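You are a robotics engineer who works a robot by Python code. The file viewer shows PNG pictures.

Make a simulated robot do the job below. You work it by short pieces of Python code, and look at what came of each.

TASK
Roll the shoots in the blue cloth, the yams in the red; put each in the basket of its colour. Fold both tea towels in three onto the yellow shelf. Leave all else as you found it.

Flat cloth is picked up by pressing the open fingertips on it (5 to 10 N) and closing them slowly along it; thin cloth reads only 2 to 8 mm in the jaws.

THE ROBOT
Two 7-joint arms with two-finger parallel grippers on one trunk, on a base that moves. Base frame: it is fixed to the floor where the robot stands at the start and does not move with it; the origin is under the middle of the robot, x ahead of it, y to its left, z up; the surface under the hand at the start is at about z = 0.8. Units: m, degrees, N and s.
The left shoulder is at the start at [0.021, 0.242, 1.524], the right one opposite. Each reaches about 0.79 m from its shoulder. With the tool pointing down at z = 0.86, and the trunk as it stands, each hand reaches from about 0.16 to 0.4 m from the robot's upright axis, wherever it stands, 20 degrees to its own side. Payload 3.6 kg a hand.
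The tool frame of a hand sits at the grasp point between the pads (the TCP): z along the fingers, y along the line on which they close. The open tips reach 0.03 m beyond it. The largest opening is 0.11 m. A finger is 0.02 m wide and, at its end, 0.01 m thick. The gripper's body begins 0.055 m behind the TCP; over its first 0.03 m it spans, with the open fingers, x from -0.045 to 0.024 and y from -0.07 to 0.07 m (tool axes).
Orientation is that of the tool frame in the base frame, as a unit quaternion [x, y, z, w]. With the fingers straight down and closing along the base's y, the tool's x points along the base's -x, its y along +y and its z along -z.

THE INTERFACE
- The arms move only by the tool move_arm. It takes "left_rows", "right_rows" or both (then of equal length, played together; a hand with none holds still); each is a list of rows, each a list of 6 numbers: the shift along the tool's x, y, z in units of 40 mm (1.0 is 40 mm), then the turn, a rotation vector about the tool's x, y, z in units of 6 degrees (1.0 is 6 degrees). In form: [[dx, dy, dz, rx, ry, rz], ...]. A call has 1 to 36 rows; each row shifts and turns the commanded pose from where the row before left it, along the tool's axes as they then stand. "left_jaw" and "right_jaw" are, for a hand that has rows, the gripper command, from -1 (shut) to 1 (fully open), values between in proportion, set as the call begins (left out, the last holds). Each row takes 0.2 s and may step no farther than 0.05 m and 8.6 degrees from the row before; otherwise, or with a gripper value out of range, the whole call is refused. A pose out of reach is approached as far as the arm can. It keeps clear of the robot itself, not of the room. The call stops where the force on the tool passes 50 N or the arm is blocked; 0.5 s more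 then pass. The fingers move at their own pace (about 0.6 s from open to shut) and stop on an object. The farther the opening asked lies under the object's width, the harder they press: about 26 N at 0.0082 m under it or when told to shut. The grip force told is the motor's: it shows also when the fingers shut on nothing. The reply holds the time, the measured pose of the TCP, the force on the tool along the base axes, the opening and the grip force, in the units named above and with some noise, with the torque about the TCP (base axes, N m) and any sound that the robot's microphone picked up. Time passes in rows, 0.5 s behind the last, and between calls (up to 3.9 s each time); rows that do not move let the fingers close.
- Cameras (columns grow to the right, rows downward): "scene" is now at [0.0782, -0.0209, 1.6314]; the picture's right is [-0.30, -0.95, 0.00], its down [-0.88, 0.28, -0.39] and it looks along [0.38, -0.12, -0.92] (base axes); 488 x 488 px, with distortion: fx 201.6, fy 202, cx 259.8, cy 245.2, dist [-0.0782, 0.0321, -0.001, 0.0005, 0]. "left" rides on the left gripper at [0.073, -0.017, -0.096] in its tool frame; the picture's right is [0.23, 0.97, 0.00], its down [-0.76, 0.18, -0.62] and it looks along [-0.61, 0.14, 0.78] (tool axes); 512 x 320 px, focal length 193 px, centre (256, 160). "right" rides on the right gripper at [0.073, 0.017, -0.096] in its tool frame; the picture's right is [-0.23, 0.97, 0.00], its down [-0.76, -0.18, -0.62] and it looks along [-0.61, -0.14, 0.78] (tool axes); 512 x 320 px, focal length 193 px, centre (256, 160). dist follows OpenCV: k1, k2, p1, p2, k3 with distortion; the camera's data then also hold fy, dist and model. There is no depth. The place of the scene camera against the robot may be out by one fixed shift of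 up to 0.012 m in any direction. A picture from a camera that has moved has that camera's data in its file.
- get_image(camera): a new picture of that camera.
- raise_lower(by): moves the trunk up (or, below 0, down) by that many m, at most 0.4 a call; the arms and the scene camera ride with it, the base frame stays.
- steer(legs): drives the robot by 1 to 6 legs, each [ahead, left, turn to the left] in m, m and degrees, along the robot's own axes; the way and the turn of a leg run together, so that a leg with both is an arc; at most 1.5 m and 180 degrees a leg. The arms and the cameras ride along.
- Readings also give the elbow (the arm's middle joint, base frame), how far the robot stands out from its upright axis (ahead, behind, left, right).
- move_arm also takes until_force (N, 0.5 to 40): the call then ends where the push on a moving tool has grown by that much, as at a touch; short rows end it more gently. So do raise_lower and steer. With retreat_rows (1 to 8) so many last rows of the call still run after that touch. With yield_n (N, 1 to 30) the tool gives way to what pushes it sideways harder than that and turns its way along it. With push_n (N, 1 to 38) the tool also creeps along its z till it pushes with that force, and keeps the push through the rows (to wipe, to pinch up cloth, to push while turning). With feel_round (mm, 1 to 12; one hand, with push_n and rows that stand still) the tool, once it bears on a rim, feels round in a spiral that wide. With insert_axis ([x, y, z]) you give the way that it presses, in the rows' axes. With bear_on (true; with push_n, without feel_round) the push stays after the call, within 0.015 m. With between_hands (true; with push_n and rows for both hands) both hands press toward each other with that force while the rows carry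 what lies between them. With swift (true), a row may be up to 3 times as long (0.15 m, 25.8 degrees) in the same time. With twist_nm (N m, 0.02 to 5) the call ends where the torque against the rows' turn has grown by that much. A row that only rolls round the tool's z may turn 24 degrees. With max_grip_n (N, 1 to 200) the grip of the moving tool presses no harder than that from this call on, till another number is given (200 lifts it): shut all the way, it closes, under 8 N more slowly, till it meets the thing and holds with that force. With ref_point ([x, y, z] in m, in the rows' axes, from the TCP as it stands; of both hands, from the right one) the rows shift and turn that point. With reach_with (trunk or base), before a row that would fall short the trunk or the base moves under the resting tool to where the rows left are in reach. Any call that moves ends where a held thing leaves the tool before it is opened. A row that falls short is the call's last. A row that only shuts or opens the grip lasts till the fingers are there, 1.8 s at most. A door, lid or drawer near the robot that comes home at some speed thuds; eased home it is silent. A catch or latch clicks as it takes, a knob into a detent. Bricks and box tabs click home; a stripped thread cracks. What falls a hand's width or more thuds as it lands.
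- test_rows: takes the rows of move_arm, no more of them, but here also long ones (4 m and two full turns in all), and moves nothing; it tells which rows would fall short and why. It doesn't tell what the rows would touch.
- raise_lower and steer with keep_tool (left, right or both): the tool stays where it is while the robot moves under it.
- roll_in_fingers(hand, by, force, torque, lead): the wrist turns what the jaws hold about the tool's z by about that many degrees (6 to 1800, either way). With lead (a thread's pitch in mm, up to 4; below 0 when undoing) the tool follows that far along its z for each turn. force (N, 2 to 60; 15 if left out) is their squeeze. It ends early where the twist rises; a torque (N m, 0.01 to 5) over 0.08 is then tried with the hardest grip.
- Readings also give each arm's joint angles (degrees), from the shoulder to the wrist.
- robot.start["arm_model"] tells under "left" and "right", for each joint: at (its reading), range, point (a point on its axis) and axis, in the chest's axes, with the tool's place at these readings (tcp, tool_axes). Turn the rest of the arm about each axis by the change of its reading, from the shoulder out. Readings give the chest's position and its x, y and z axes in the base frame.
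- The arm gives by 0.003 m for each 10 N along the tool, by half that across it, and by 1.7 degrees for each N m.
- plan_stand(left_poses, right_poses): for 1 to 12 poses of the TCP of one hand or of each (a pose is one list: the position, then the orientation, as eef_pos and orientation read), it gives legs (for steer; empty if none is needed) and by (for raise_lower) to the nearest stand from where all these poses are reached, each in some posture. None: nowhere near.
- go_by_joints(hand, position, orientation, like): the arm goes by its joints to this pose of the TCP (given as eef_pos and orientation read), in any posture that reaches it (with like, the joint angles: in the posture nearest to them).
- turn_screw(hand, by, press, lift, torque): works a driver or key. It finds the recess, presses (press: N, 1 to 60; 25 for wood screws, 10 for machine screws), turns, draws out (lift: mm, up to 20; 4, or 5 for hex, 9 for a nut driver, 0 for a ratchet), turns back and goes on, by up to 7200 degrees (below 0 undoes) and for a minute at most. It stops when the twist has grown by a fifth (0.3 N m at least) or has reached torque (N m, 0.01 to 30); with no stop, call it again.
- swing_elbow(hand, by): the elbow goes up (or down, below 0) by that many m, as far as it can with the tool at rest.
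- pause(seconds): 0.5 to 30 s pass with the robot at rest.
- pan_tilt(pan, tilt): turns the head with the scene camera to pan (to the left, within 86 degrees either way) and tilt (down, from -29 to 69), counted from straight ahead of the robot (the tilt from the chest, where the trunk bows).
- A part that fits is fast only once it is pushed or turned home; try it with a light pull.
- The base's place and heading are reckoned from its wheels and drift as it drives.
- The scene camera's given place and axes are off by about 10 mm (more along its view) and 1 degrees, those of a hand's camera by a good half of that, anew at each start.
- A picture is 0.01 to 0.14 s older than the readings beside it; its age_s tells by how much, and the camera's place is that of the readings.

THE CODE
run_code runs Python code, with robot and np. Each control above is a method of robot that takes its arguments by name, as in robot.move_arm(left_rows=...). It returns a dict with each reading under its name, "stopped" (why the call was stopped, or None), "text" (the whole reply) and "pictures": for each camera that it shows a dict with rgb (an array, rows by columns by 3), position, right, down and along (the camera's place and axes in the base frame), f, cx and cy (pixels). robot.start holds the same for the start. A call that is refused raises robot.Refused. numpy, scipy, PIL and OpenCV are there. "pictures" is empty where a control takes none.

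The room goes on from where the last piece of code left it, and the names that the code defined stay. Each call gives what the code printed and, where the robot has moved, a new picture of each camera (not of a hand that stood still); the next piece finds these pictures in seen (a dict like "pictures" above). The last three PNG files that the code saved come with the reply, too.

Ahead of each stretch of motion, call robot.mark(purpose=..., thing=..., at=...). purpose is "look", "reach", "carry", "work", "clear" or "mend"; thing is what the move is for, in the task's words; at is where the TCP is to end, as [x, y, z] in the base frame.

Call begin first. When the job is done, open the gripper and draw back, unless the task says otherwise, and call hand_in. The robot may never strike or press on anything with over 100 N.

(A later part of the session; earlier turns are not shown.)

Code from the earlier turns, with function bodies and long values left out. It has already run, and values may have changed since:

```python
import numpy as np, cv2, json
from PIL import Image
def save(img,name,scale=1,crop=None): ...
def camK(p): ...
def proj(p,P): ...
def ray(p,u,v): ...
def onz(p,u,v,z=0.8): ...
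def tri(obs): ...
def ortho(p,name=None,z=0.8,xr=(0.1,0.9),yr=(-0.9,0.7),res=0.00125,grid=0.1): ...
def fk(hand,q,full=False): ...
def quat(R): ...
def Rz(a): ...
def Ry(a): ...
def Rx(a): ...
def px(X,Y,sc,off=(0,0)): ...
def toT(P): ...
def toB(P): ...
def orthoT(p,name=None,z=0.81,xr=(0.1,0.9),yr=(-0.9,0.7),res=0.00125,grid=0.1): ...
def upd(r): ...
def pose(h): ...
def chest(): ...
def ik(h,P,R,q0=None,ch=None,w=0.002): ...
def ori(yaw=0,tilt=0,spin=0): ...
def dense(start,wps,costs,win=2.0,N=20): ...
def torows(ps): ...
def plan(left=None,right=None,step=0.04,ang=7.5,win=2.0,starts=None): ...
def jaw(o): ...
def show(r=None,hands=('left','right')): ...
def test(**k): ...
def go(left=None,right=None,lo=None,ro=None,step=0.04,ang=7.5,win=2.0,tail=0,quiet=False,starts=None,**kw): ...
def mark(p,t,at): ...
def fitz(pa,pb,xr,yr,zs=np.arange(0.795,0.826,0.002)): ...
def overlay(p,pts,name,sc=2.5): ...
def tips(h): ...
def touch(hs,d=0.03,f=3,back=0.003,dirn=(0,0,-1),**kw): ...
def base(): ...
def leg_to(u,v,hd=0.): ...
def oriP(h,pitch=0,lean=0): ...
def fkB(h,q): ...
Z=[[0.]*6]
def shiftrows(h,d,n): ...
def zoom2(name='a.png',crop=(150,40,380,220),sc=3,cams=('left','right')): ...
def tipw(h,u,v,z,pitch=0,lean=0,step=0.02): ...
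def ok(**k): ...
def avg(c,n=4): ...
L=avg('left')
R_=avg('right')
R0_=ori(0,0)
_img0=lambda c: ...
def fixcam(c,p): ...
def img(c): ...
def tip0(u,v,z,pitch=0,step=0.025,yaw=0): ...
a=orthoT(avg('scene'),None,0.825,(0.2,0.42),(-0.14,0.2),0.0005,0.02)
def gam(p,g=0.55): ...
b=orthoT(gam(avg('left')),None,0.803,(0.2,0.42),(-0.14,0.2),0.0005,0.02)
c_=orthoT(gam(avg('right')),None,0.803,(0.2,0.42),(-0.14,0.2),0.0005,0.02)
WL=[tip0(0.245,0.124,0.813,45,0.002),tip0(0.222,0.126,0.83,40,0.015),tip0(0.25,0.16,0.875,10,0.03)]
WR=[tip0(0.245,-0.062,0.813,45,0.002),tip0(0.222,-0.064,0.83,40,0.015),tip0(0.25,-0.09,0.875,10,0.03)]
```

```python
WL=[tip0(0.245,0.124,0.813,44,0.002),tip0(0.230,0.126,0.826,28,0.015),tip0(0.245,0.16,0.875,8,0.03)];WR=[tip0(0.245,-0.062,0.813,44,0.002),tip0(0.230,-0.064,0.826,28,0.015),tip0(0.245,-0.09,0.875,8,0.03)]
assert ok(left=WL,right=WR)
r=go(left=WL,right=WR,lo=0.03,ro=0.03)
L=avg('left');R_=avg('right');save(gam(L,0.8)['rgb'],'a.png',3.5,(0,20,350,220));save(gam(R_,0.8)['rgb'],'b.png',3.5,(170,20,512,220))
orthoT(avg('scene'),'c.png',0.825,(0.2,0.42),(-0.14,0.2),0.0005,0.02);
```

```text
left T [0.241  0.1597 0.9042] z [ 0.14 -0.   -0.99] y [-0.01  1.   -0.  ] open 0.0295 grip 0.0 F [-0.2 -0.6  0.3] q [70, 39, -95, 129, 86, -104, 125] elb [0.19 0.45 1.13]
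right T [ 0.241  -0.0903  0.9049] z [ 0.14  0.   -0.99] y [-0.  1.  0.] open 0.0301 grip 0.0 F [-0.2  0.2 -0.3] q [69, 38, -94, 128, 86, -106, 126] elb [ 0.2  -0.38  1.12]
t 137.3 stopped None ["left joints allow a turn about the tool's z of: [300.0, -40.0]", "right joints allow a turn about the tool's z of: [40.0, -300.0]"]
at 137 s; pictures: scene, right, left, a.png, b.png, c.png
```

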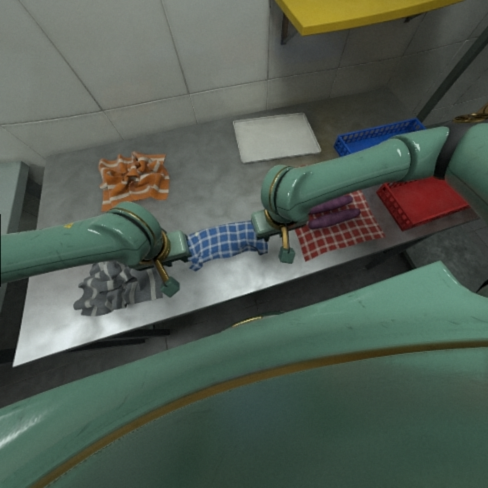

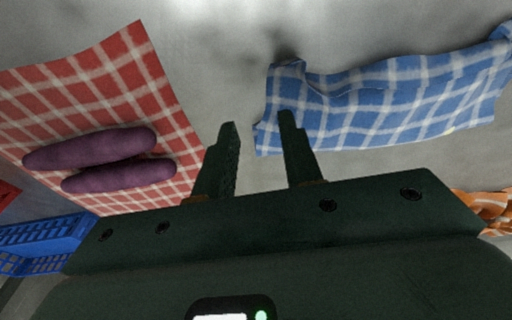

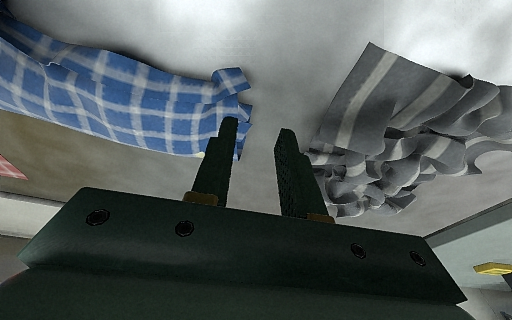

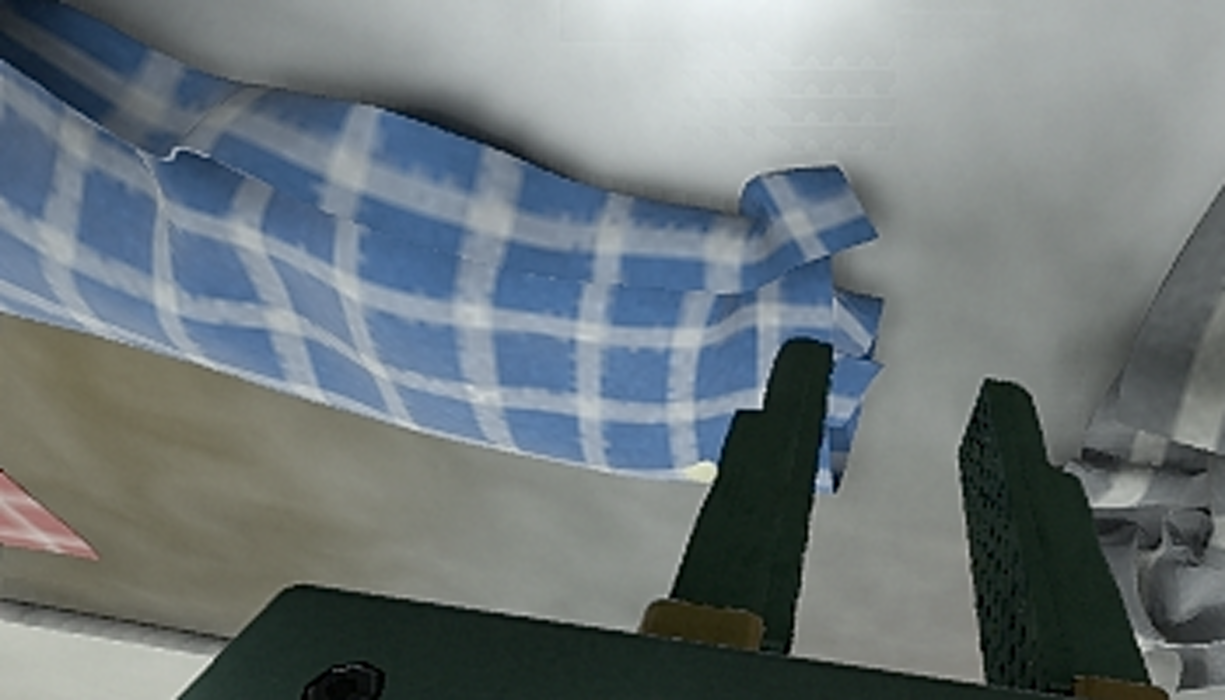

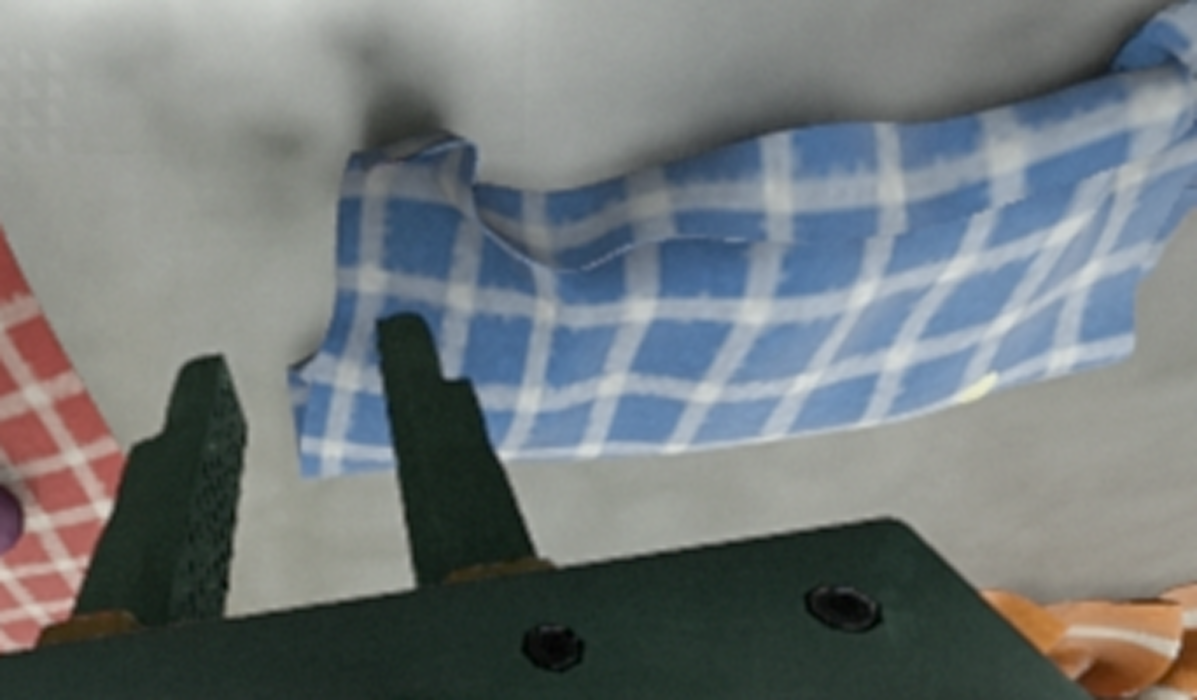

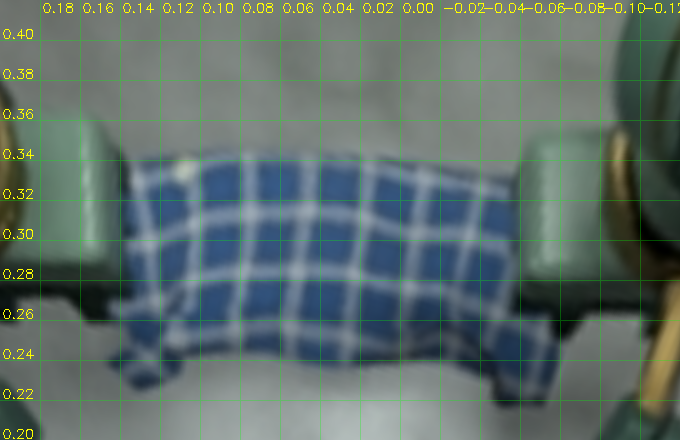

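```python
for a,b in[((645,243),(185,150)),((775,243),(340,215)),((893,237),(487,262)),((1010,205),(607,287))]:
    X,e=tri([(R_,*px(*a,3.5,(170,20))),(L,*px(*b,3.5,(0,20)))]);print('edge',toT(X).round(4),e)
for a,b in[((650,178),(235,90)),((770,135),(365,103)),((885,123),(500,150)),((995,108),(618,195))]:
    X,e=tri([(R_,*px(*a,3.5,(170,20))),(L,*px(*b,3.5,(0,20)))]);print('crease',toT(X).round(4),e)
for a,b in[((640,312),(165,210)),((757,305),(248,240)),((865,292),(350,285)),((965,265),(472,315)),((1063,230),(592,330))]:
    X,e=tri([(R_,*px(*a,3.5,(170,20))),(L,*px(*b,3.5,(0,20)))]);print('top?',toT(X).round(4),e)
for a,b in[((640,312),(248,240)),((757,305),(350,285)),((865,292),(472,315)),((965,265),(592,330))]:
    X,e=tri([(R_,*px(*a,3.5,(170,20))),(L,*px(*b,3.5,(0,20)))]);print('top',toT(X).round(4),e)
```

```text
edge [ 0.2511 -0.0059  0.8362] [0.0027, 0.0027]
edge [0.2578 0.0247 0.8378] [0.0026, 0.0026]
edge [0.2644 0.055  0.8349] [0.0032, 0.0032]
edge [0.2653 0.0835 0.8317] [0.0024, 0.0024]
crease [ 2.417e-01 -7.000e-04  8.221e-01] [0.003, 0.003]
crease [0.2383 0.0271 0.8206] [0.0032, 0.0032]
crease [0.2429 0.0553 0.8185] [0.0033, 0.0033]
crease [0.2475 0.0826 0.8162] [0.0025, 0.0025]
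top? [ 0.2628 -0.0092  0.8457] [0.0038, 0.0038]
top? [0.2607 0.0137 0.8539] [0.0043, 0.0043]
top? [0.2627 0.0356 0.857 ] [0.0027, 0.0027]
top? [0.2652 0.0596 0.8533] [0.0014, 0.0014]
top? [0.2666 0.0848 0.8468] [0.0008, 0.0008]
top [ 0.273  -0.0036  0.8341] [0.0025, 0.0025]
top [0.2742 0.0232 0.8406] [0.0017, 0.0017]
top [0.2775 0.0507 0.8391] [0.0022, 0.0022]
top [0.2796 0.0787 0.8329] [0.0026, 0.0026]
at 137 s; pictures: none, as the robot has not moved
```

```python
mark('mend','the blue cloth',(0.24,0.10,0.853))
WL=[((0.26,0.30,0.92),R0_)]*2;WR=[tip0(0.278,-0.02,0.86),tip0(0.276,-0.012,0.834,step=0.015)]
assert ok(left=WL,right=WR)
r=go(left=WL,right=WR,ro=0.004)
WR=[tip0(0.255,-0.010,0.830,step=0.01),tip0(0.242,0.0,0.824,step=0.01),tip0(0.243,0.04,0.822,step=0.012),tip0(0.247,0.10,0.818,step=0.012),tip0(0.228,0.105,0.815,step=0.012),tip0(0.21,0.07,0.87,step=0.03)]
assert ok(right=WR)
r=go(right=WR)
R_=avg('right');save(gam(R_,0.8)['rgb'],'b.png',3,(60,20,460,220))
orthoT(avg('scene'),'c.png',0.825,(0.2,0.42),(-0.14,0.2),0.0005,0.02);
```

```text
left T [0.2601 0.3002 0.9201] z [ 0.  0. -1.] y [0.01 1.   0.  ] open 0.0295 grip 0.1 F [-0.6 -0.6  0.1] q [71, 64, -89, 126, 97, -95, 92] elb [0.11 0.54 1.18]
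right T [ 0.2762 -0.0125  0.8636] z [ 0. -0. -1.] y [ 0.  1. -0.] open 0.0043 grip 0.0 F [ 0.2  0.  -0.3] q [67, 21, -93, 104, 92, -102, 117] elb [ 0.23 -0.29  1.1 ]
t 139.2 stopped None ["left joints allow a turn about the tool's z of: [260.0, -80.0]", "right joints allow a turn about the tool's z of: [50.0, -290.0]"]
right T [0.2094 0.0705 0.8999] z [ 0.01  0.   -1.  ] y [0. 1. 0.] open 0.0043 grip 0.0 F [-0.2  0.2 -0.4] q [70, 6, -96, 107, 98, -109, 137] elb [ 0.24 -0.22  1.11]
t 143.4 stopped None ["right joints allow a turn about the tool's z of: [30.0, -310.0]"]
at 143 s; pictures: scene, right, left, b.png, c.png
```

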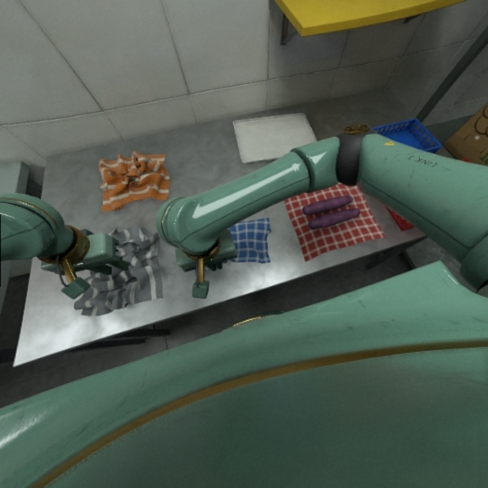

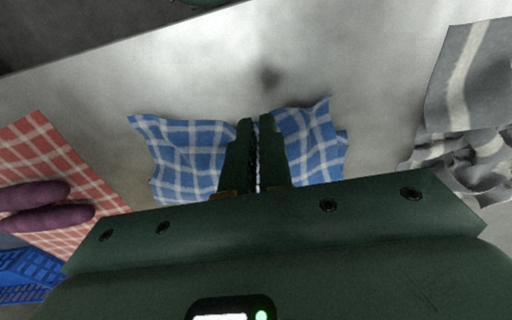

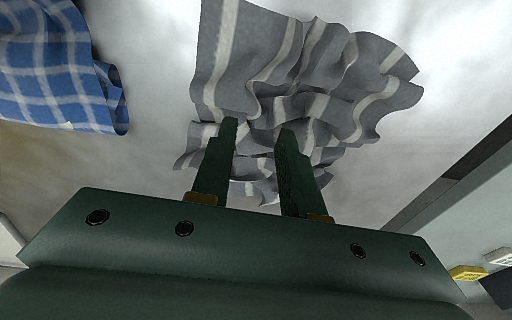

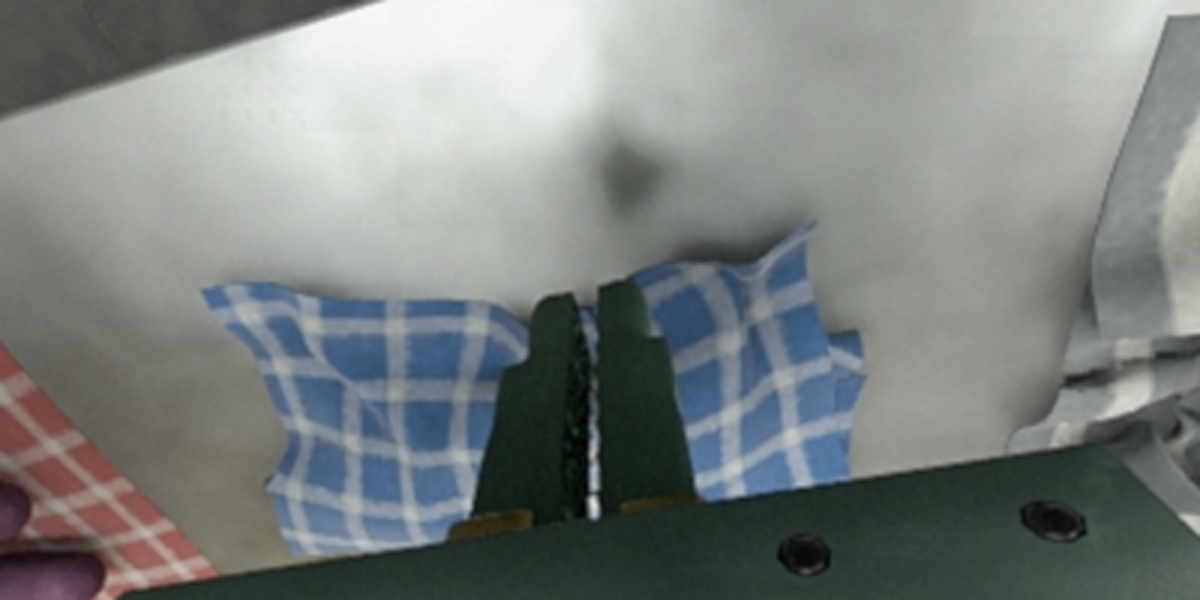

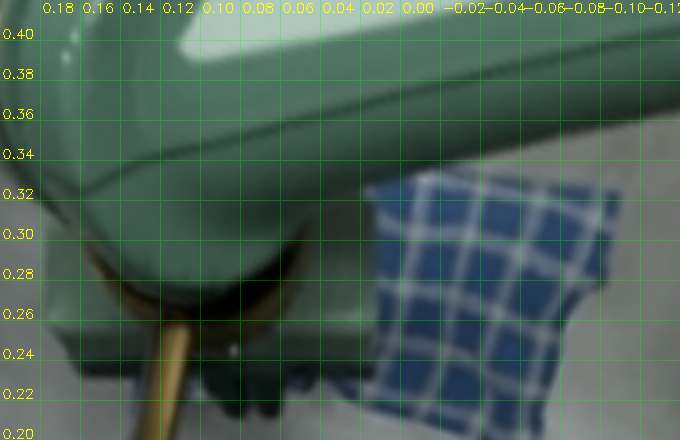

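```python
mark('reach','the red cloth',(0.195,-0.405,0.87))
r=upd(robot.steer(legs=[leg_to(-0.08,-0.29)]));print(base(),r['stopped'])
WL=[((0.197,-0.20,0.875),oriP('left'))];WR=[((0.197,-0.405,0.875),oriP('right'))]
assert ok(left=WL,right=WR)
r=go(left=WL,right=WR,lo=0.038,ro=0.038)
a=orthoT(img('left'),None,0.803,(0.12,0.38),(-0.46,-0.14),0.0005,0.02);b=orthoT(img('right'),None,0.803,(0.12,0.38),(-0.46,-0.14),0.0005,0.02)
Image.fromarray(np.hstack([a,b])).save('a.png')
orthoT(avg('scene'),'c.png',0.82,(0.1,0.65),(-0.9,0.22),0.0009,0.05);
```

```text
(array([-0.0836, -0.2942]), -0.4) None
left T [ 0.1971 -0.1991  0.8746] z [-0.  0. -1.] y [ 1. -0. -0.] open 0.0377 grip 0.1 F [-0.5 -0.4  0.3] q [66, 32, -99, 128, 87, -105, 42] elb [0.22 0.09 1.1 ]
right T [ 0.1971 -0.4034  0.8758] z [ 0.   -0.01 -1.  ] y [-1.  0. -0.] open 0.0384 grip 0.0 F [-0.1 -0.  -0.3] q [64, 34, -97, 129, 88, -107, 41] elb [ 0.21 -0.69  1.09]
t 149.0 stopped None ["left joints allow a turn about the tool's z of: [210.0, -130.0]", "right joints allow a turn about the tool's z of: [130.0, -210.0]"]
at 149 s; pictures: scene, right, left, a.png, c.png
```

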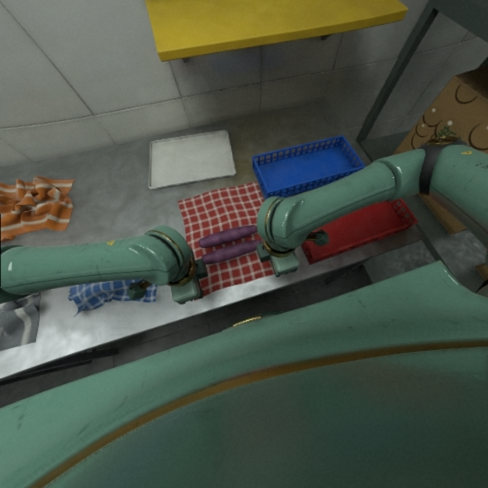

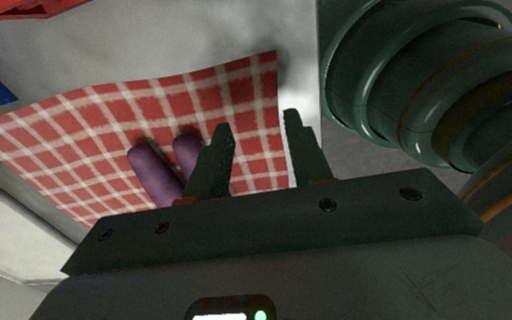

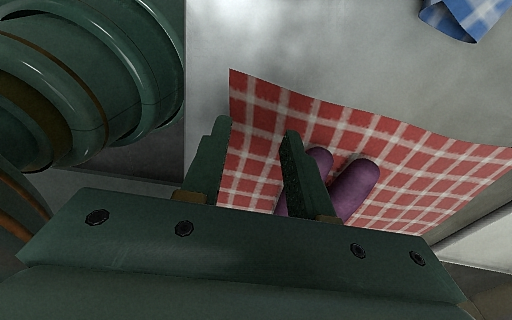

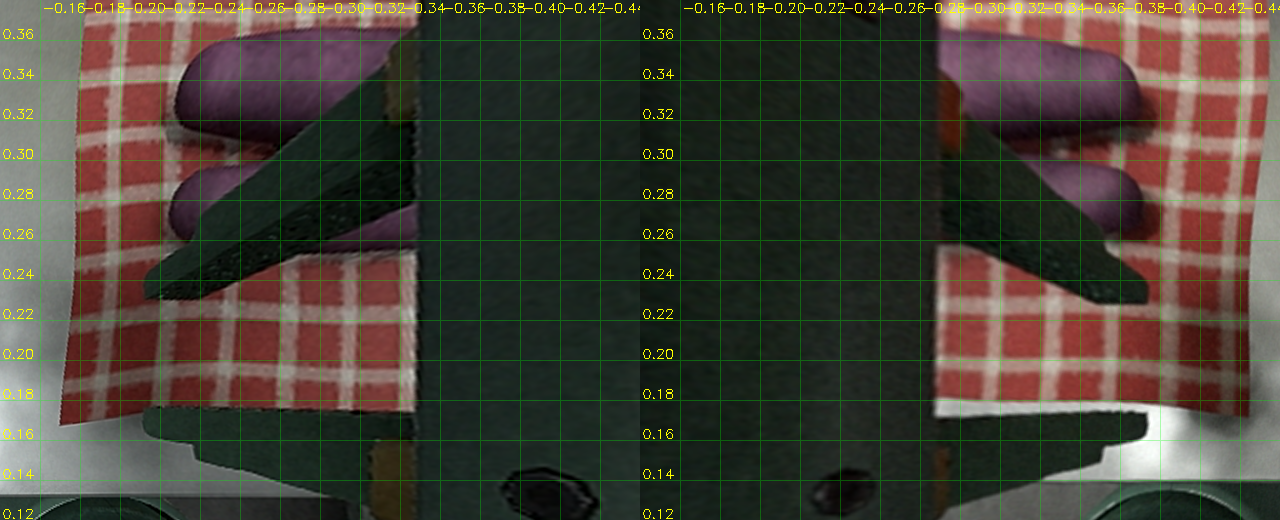

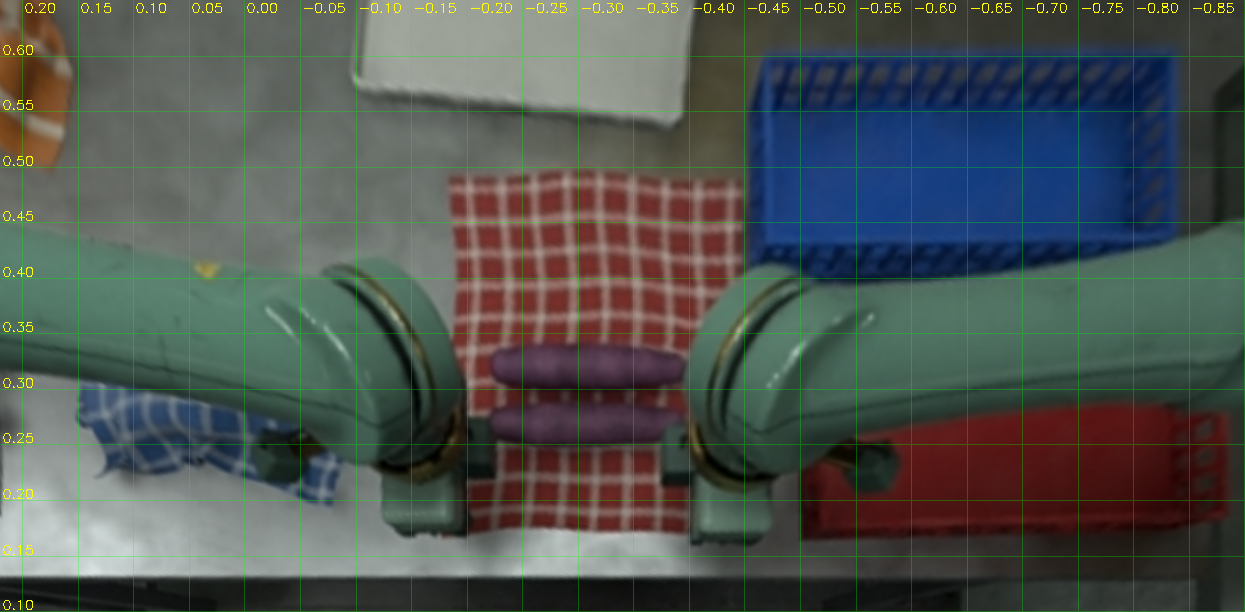

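```python
r=go(left=[((0.199,-0.190,0.837),oriP('left'),0.02)],right=[((0.202,-0.396,0.837),oriP('right'),0.02)],quiet=True)
mark('work','the red cloth',(0.215,-0.396,0.831))
r=upd(robot.move_arm(left_rows=Z*5,right_rows=Z*5,push_n=7.5));show(r)
r=upd(robot.move_arm(left_rows=shiftrows('left',(0.014,0,0),4)+Z*3,right_rows=shiftrows('right',(0.014,0,0),4)+Z*3,left_jaw=-1,right_jaw=-1,push_n=7.5,max_grip_n=20));show(r)
zoom2('a.png')
```

```text
left T [ 0.1995 -0.1896  0.8315] z [-0. -0. -1.] y [ 1. -0. -0.] open 0.0375 grip 0.1 F [0.3 1.  9.3] q [60, 34, -100, 122, 79, -99, 35] elb [0.2  0.09 1.08]
right T [ 0.2023 -0.3956  0.8308] z [ 0.  0. -1.] y [-1. -0. -0.] open 0.0384 grip 0.2 F [-1.2 -1.6 10.1] q [58, 32, -98, 121, 80, -101, 34] elb [ 0.19 -0.68  1.07]
t 151.5 stopped None ["left joints allow a turn about the tool's z of: [210.0, -140.0]", "right joints allow a turn about the tool's z of: [140.0, -210.0]"]
left T [ 0.2125 -0.1905  0.8312] z [-0.   -0.01 -1.  ] y [ 1.  0. -0.] open 0.002 grip 26.2 F [-1.8 -0.9  6.4] q [60, 34, -99, 121, 80, -98, 32] elb [0.2  0.09 1.08]
right T [ 0.2154 -0.3958  0.8308] z [-0.    0.01 -1.  ] y [-1. -0.  0.] open 0.002 grip 26.0 F [-1.5 -0.   7.3] q [59, 32, -96, 119, 81, -100, 31] elb [ 0.2  -0.68  1.07]
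t 153.2 stopped None ["left joints allow a turn about the tool's z of: [210.0, -140.0]", "right joints allow a turn about the tool's z of: [140.0, -210.0]"]
at 153 s; pictures: scene, right, left, a.png
```

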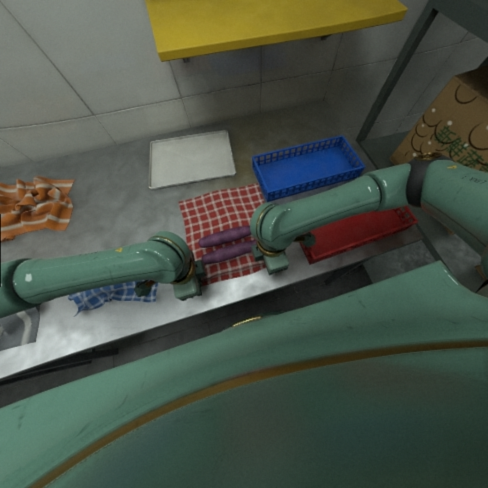

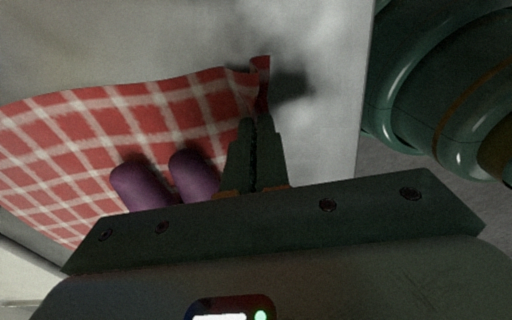

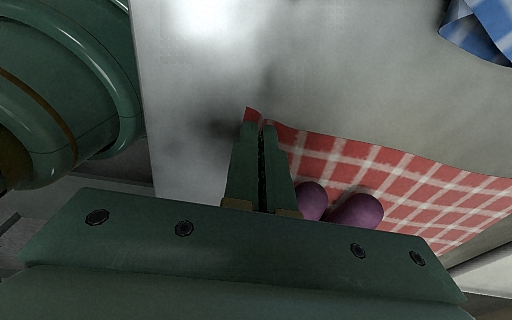

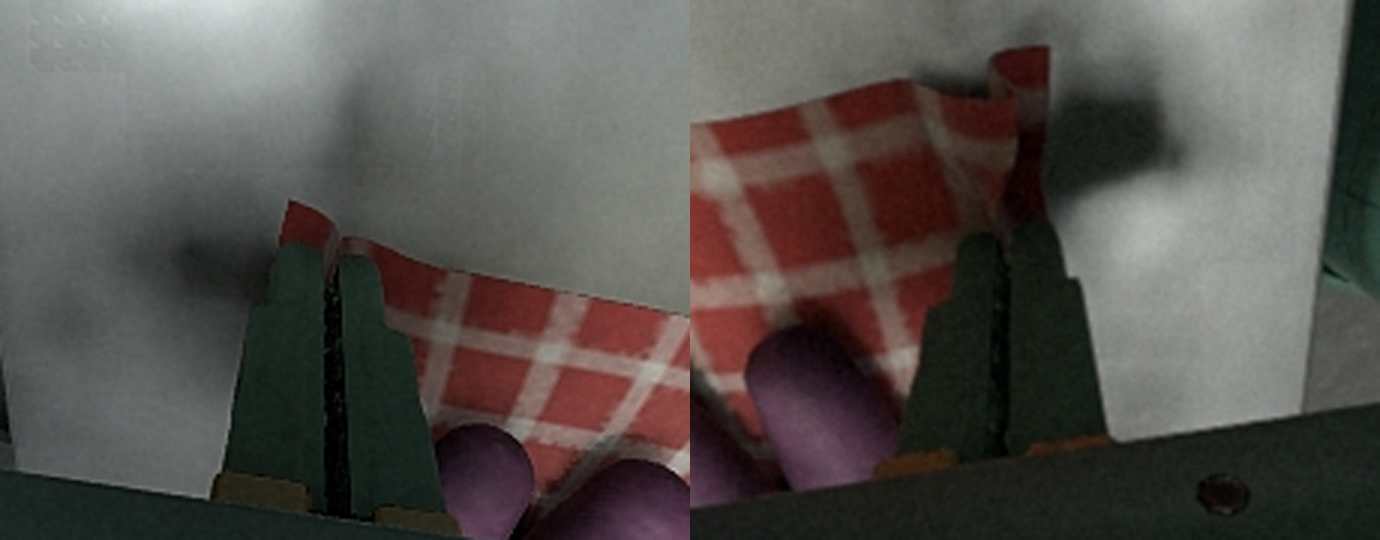

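```python
def ortho(p,name=None,z=0.8,xr=(0.1,0.9),yr=(-0.9,0.7),res=0.00125,grid=0.1):
    xs=np.arange(xr[1],xr[0],-res); ys=np.arange(yr[1],yr[0],-res)
    X,Y=np.meshgrid(xs,ys,indexing='ij')
    uv=proj(p,np.stack([X,Y,np.full_like(X,z)],-1)); uv=np.nan_to_num(uv,nan=-100).astype(np.float32)
    im=cv2.remap(np.ascontiguousarray(p['rgb']),uv[...,0],uv[...,1],cv2.INTER_CUBIC)
    if grid:
        o=im.copy();T=[];k=1 if grid/res>45 else 2
        for i in range(int(np.ceil(xr[0]/grid-1e-6)),int(xr[1]/grid+1e-6)+1):
            r=int(round((xr[1]-i*grid)/res)); cv2.line(o,(0,r),(o.shape[1],r),(0,255,0),1);T.append(('%g'%round(i*grid*100,1),(2,r+5)))
        for i in range(int(np.ceil(yr[0]/grid-1e-6)),int(np.floor(yr[1]/grid+1e-6))+1):
            c=int(round((yr[1]-i*grid)/res)); cv2.line(o,(c,0),(c,o.shape[0]),(0,255,0),1);t='%g'%round(i*grid*100,1);T.append((t,(c-5*len(t),12)))
        im=cv2.addWeighted(im,0.72,o,0.28,0)
        for t,xy in T: cv2.putText(im,t,xy,0,0.42,(255,255,0),1)
    if name: Image.fromarray(im).save(name)
    return im
path=[(0.216,0.82,0),(0.24,0.852,-8),(0.28,0.866,-18),(0.33,0.862,-25),(0.368,0.85,-28),(0.385,0.838,-28)]
WL=[tipw('left',u,-0.190,z,p,step=0.018) for u,z,p in path];WR=[tipw('right',u,-0.395,z,p,step=0.018) for u,z,p in path]
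mark('work','the red cloth',WR[-1][0])
assert ok(left=WL,right=WR)
r=go(left=WL,right=WR)
zoom2('a.png',(100,10,420,220),2)
orthoT(avg('scene'),'c.png',0.83,(0.22,0.53),(-0.48,-0.12),0.0005,0.02);
```

```text
left T [ 0.3998 -0.1901  0.8633] z [-0.47 -0.   -0.88] y [ 0.88  0.   -0.47] open 0.0021 grip 26.0 F [-1.4 -2.3 -0.5] q [73, 11, -89, 51, 131, -116, -11] elb [ 0.27 -0.03  1.12]
right T [ 0.3997 -0.395   0.8628] z [-0.47  0.   -0.89] y [-0.89  0.01  0.47] open 0.002 grip 26.0 F [-0.8  3.  -0.4] q [72, 8, -86, 48, 130, -118, -11] elb [ 0.26 -0.56  1.12]
t 156.7 stopped None ["left joints allow a turn about the tool's z of: [180.0, -200.0]", "right joints allow a turn about the tool's z of: [200.0, -170.0]"]
at 157 s; pictures: scene, right, left, a.png, c.png
```

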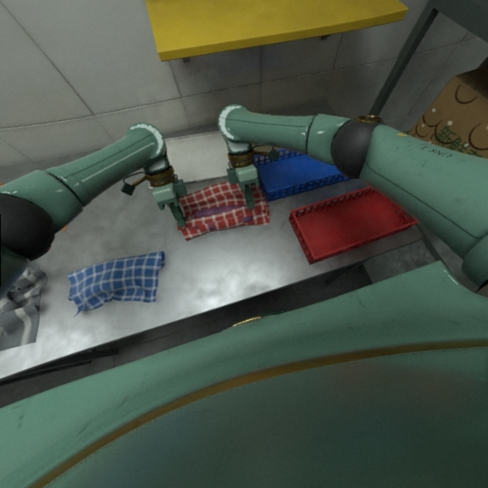

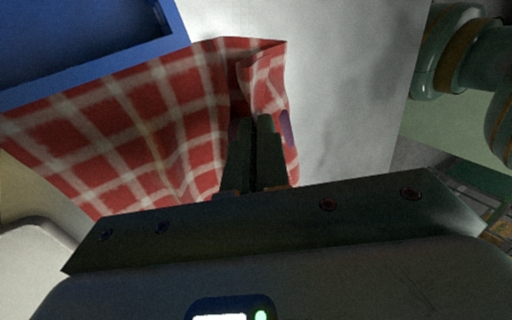

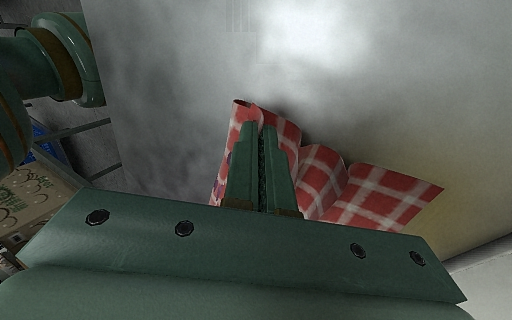

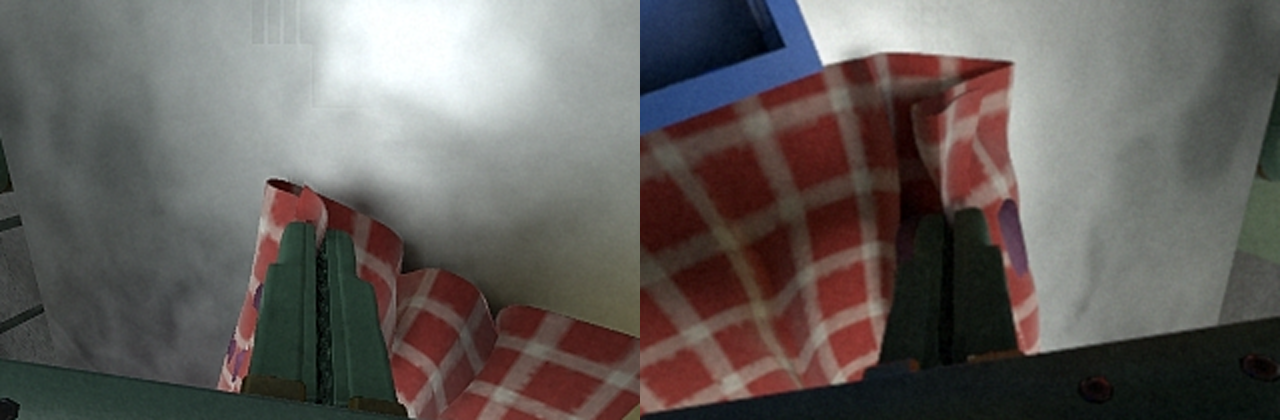

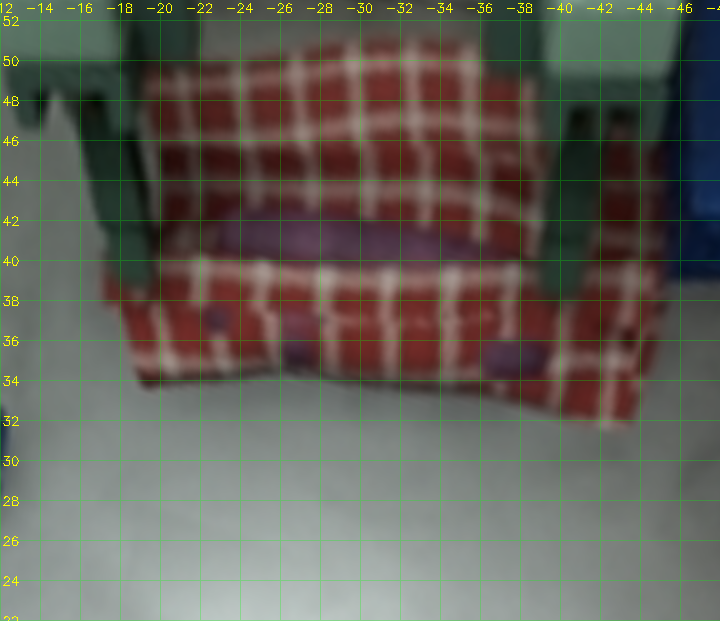

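```python
WL=[tipw('left',0.390,-0.191,0.819,-28,step=0.005)];WR=[tipw('right',0.377,-0.394,0.825,-28,step=0.005)]
assert ok(left=WL,right=WR)
r=go(left=WL,right=WR,until_force=4)
zoom2('a.png',(100,10,420,220),2)
S=avg('scene');orthoT(S,'c.png',0.83,(0.28,0.53),(-0.48,-0.14),0.0004,0.02);
```

```text
left T [ 0.4035 -0.1922  0.8464] z [-0.47 -0.   -0.88] y [ 0.88 -0.   -0.47] open 0.0021 grip 26.2 F [-1.3 -2.3  0.9] q [71, 8, -88, 44, 129, -115, -15] elb [ 0.27 -0.04  1.11]
right T [ 0.3929 -0.394   0.8537] z [-0.47  0.   -0.88] y [-0.88  0.    0.47] open 0.002 grip 26.5 F [0.2 2.9 1.8] q [71, 8, -86, 49, 129, -116, -11] elb [ 0.26 -0.56  1.11]
t 158.9 stopped stopped in row 6 (right hand): the force on the tool changed by as much as was asked; the commanded pose now lies on the row's line, as far along as the tool got ["left joints allow a turn about the tool's z of: [160.0, -200.0]", "right joints allow a turn about the tool's z of: [200.0, -170.0]", "stopped in row 6 (right hand): the force on the tool changed by as much as was asked; the commanded pose now lies on the row's line, as far along as the tool got"]
at 159 s; pictures: scene, right, left, a.png, c.png
```

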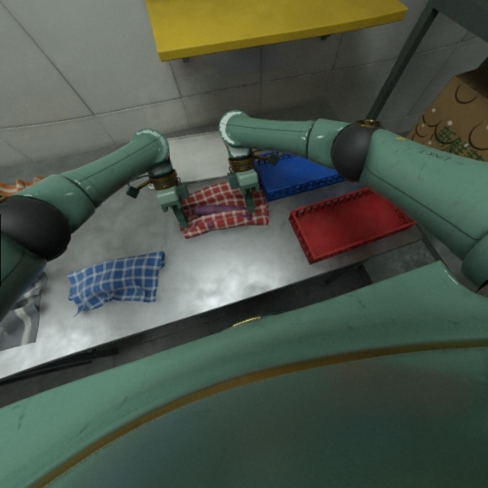

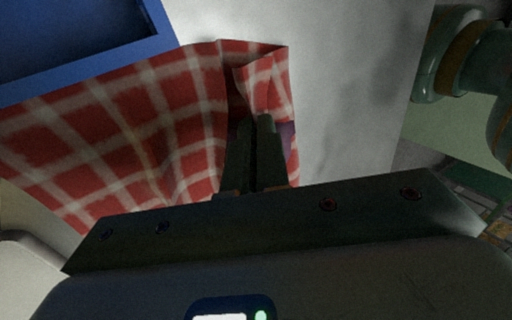

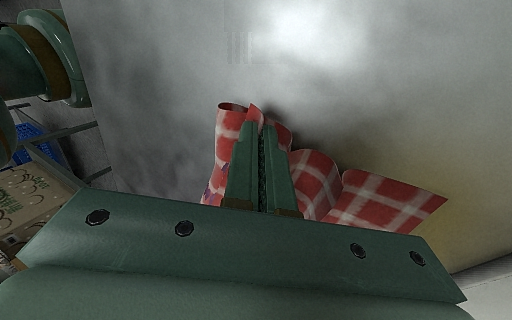

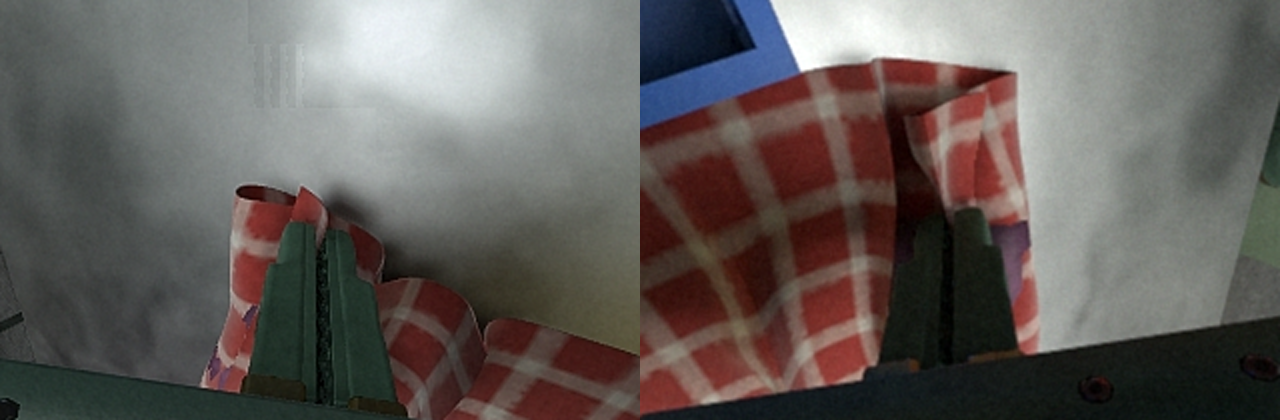

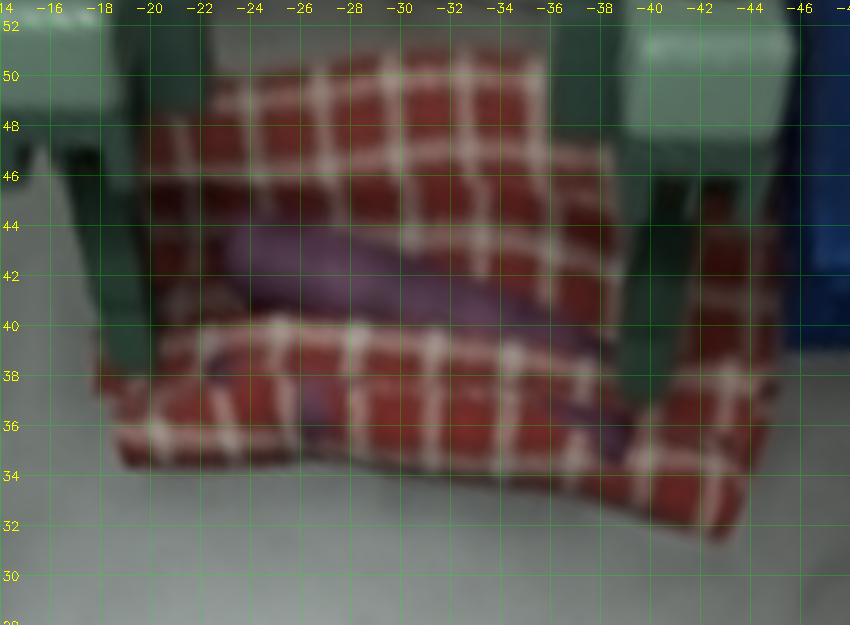

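```python
save(gam(avg('left'),0.7)['rgb'],'a.png',6,(185,85,365,215));save(gam(avg('right'),0.6)['rgb'],'b.png',6,(150,25,330,205))
save(gam(S,0.7)['rgb'],'c.png',9,(165,170,285,250))
```

```text
at 159 s; pictures: a.png, b.png, c.png
```

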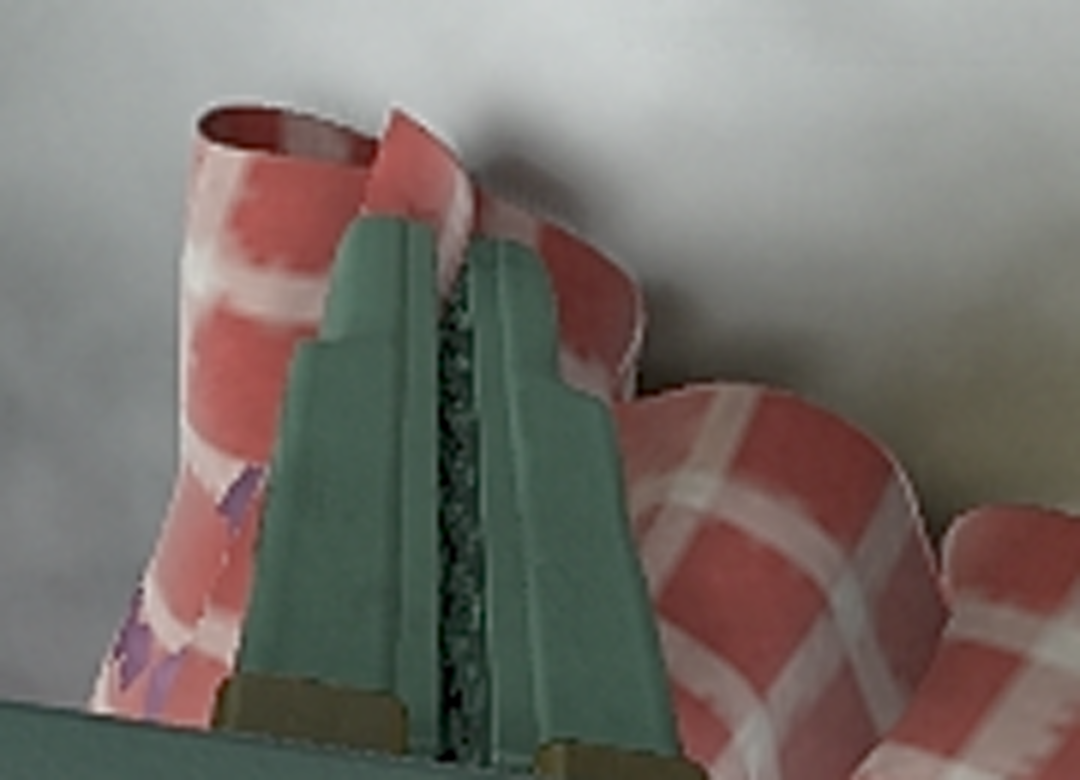

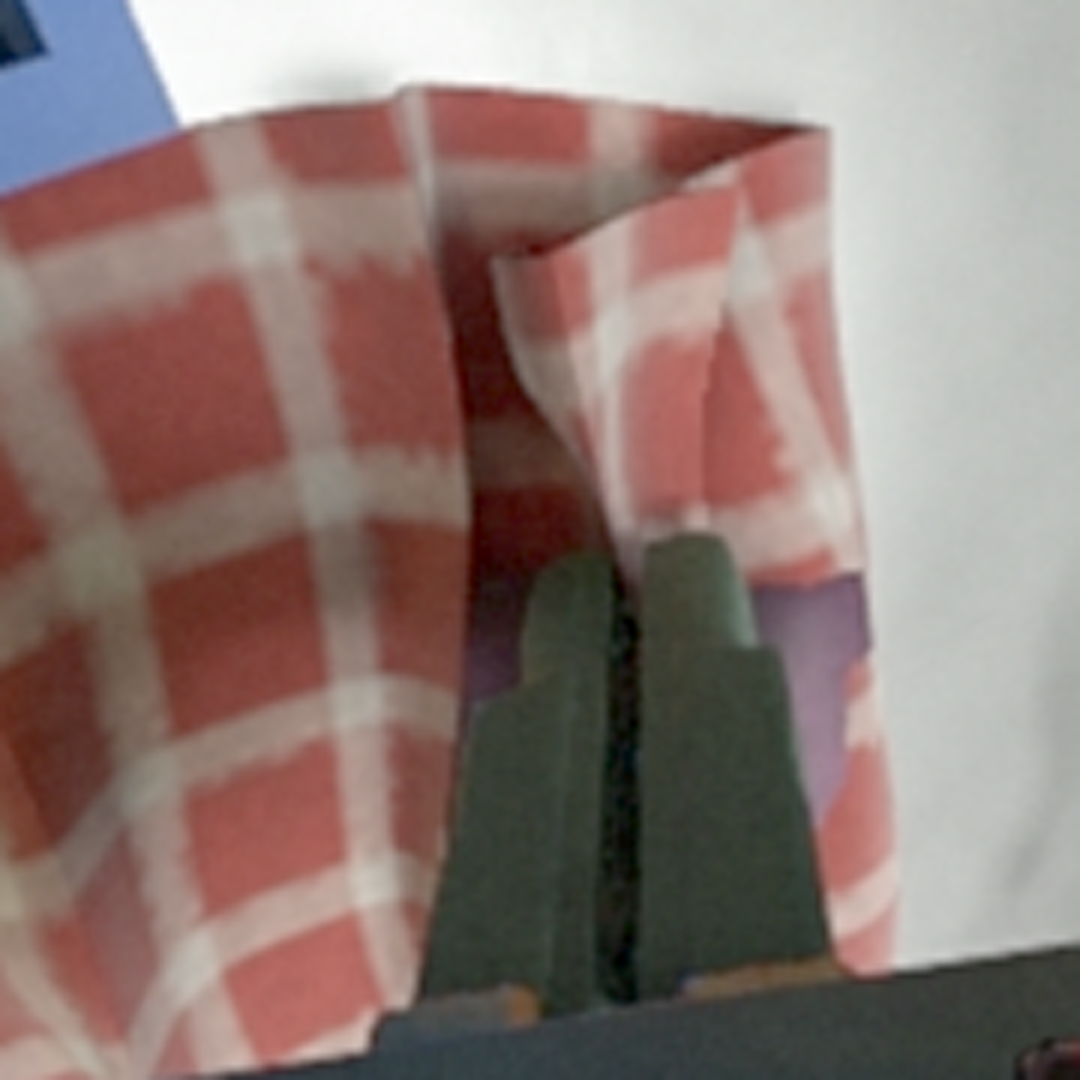

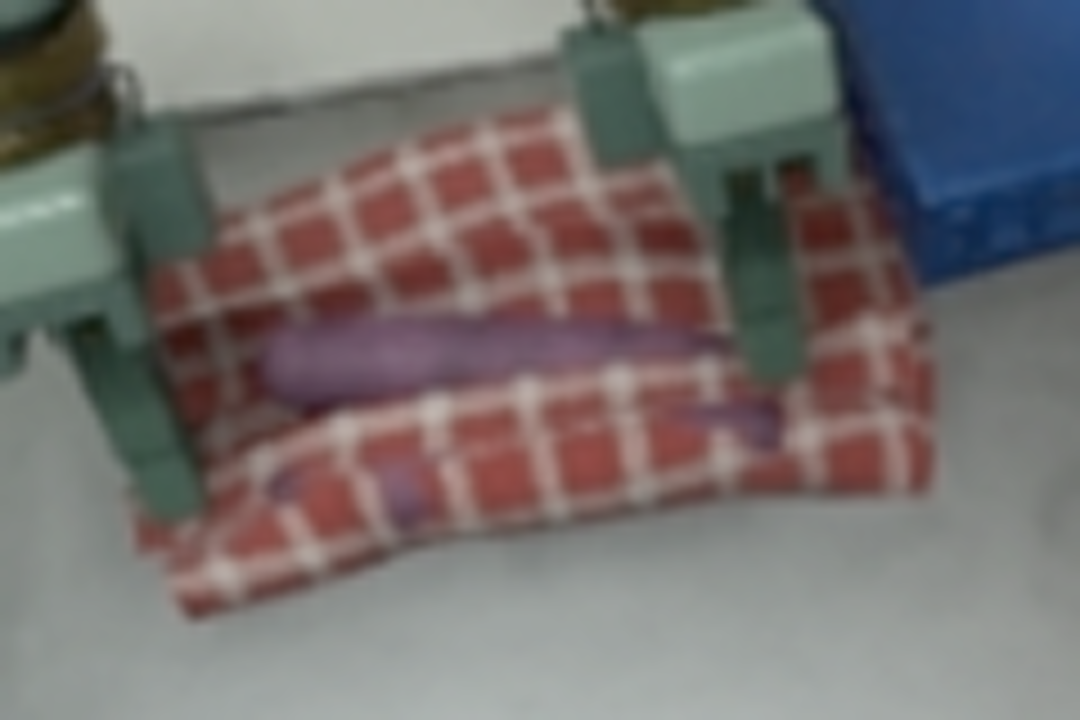

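```python
WL=[tipw('left',0.372,-0.192,0.826,-28,step=0.008)];WR=[tipw('right',0.364,-0.394,0.837,-28,step=0.008)]
r=go(left=WL,right=WR,quiet=True)
mark('clear','the red cloth',(0.33,-0.305,0.895))
Rs=ori(-6,0)
WL=[tipw('left',0.374,-0.192,0.828,-26,step=0.002),tipw('left',0.385,-0.185,0.865,-10,step=0.02),((0.42,-0.12,0.91),ori(-45,0)),((0.45,-0.12,0.91),R0_)]
WR=[tipw('right',0.366,-0.394,0.839,-26,step=0.002),tipw('right',0.375,-0.394,0.872,-10,step=0.02),((0.35,-0.35,0.905),ori(45,0)),((0.335,-0.305,0.895),Rs)]
assert ok(left=WL,right=WR)
r=go(left=WL,right=WR,lo=0.022,ro=0.022)
Rn=avg('right');save(gam(Rn,0.7)['rgb'],'a.png',4,(110,60,410,220));L=avg('left');save(gam(L,0.7)['rgb'],'b.png',4,(0,0,260,160))
```

```text
left T [ 0.4486 -0.1194  0.9109] z [ 0.  0. -1.] y [-0.  1.  0.] open 0.0221 grip 0.0 F [-0.7 -0.5  0.3] q [81, 32, -93, 82, 106, -93, 80] elb [0.25 0.08 1.17]
right T [ 0.3346 -0.3052  0.894 ] z [-0.   -0.01 -1.  ] y [ 0.1   0.99 -0.01] open 0.0218 grip 0.1 F [ 0.1  0.3 -0.3] q [80, 12, -100, 93, 101, -94, 117] elb [ 0.27 -0.58  1.15]
t 164.4 stopped None ["left joints allow a turn about the tool's z of: [250.0, -110.0]", "right joints allow a turn about the tool's z of: [60.0, -290.0]"]
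at 164 s; pictures: scene, right, left, a.png, b.png
```

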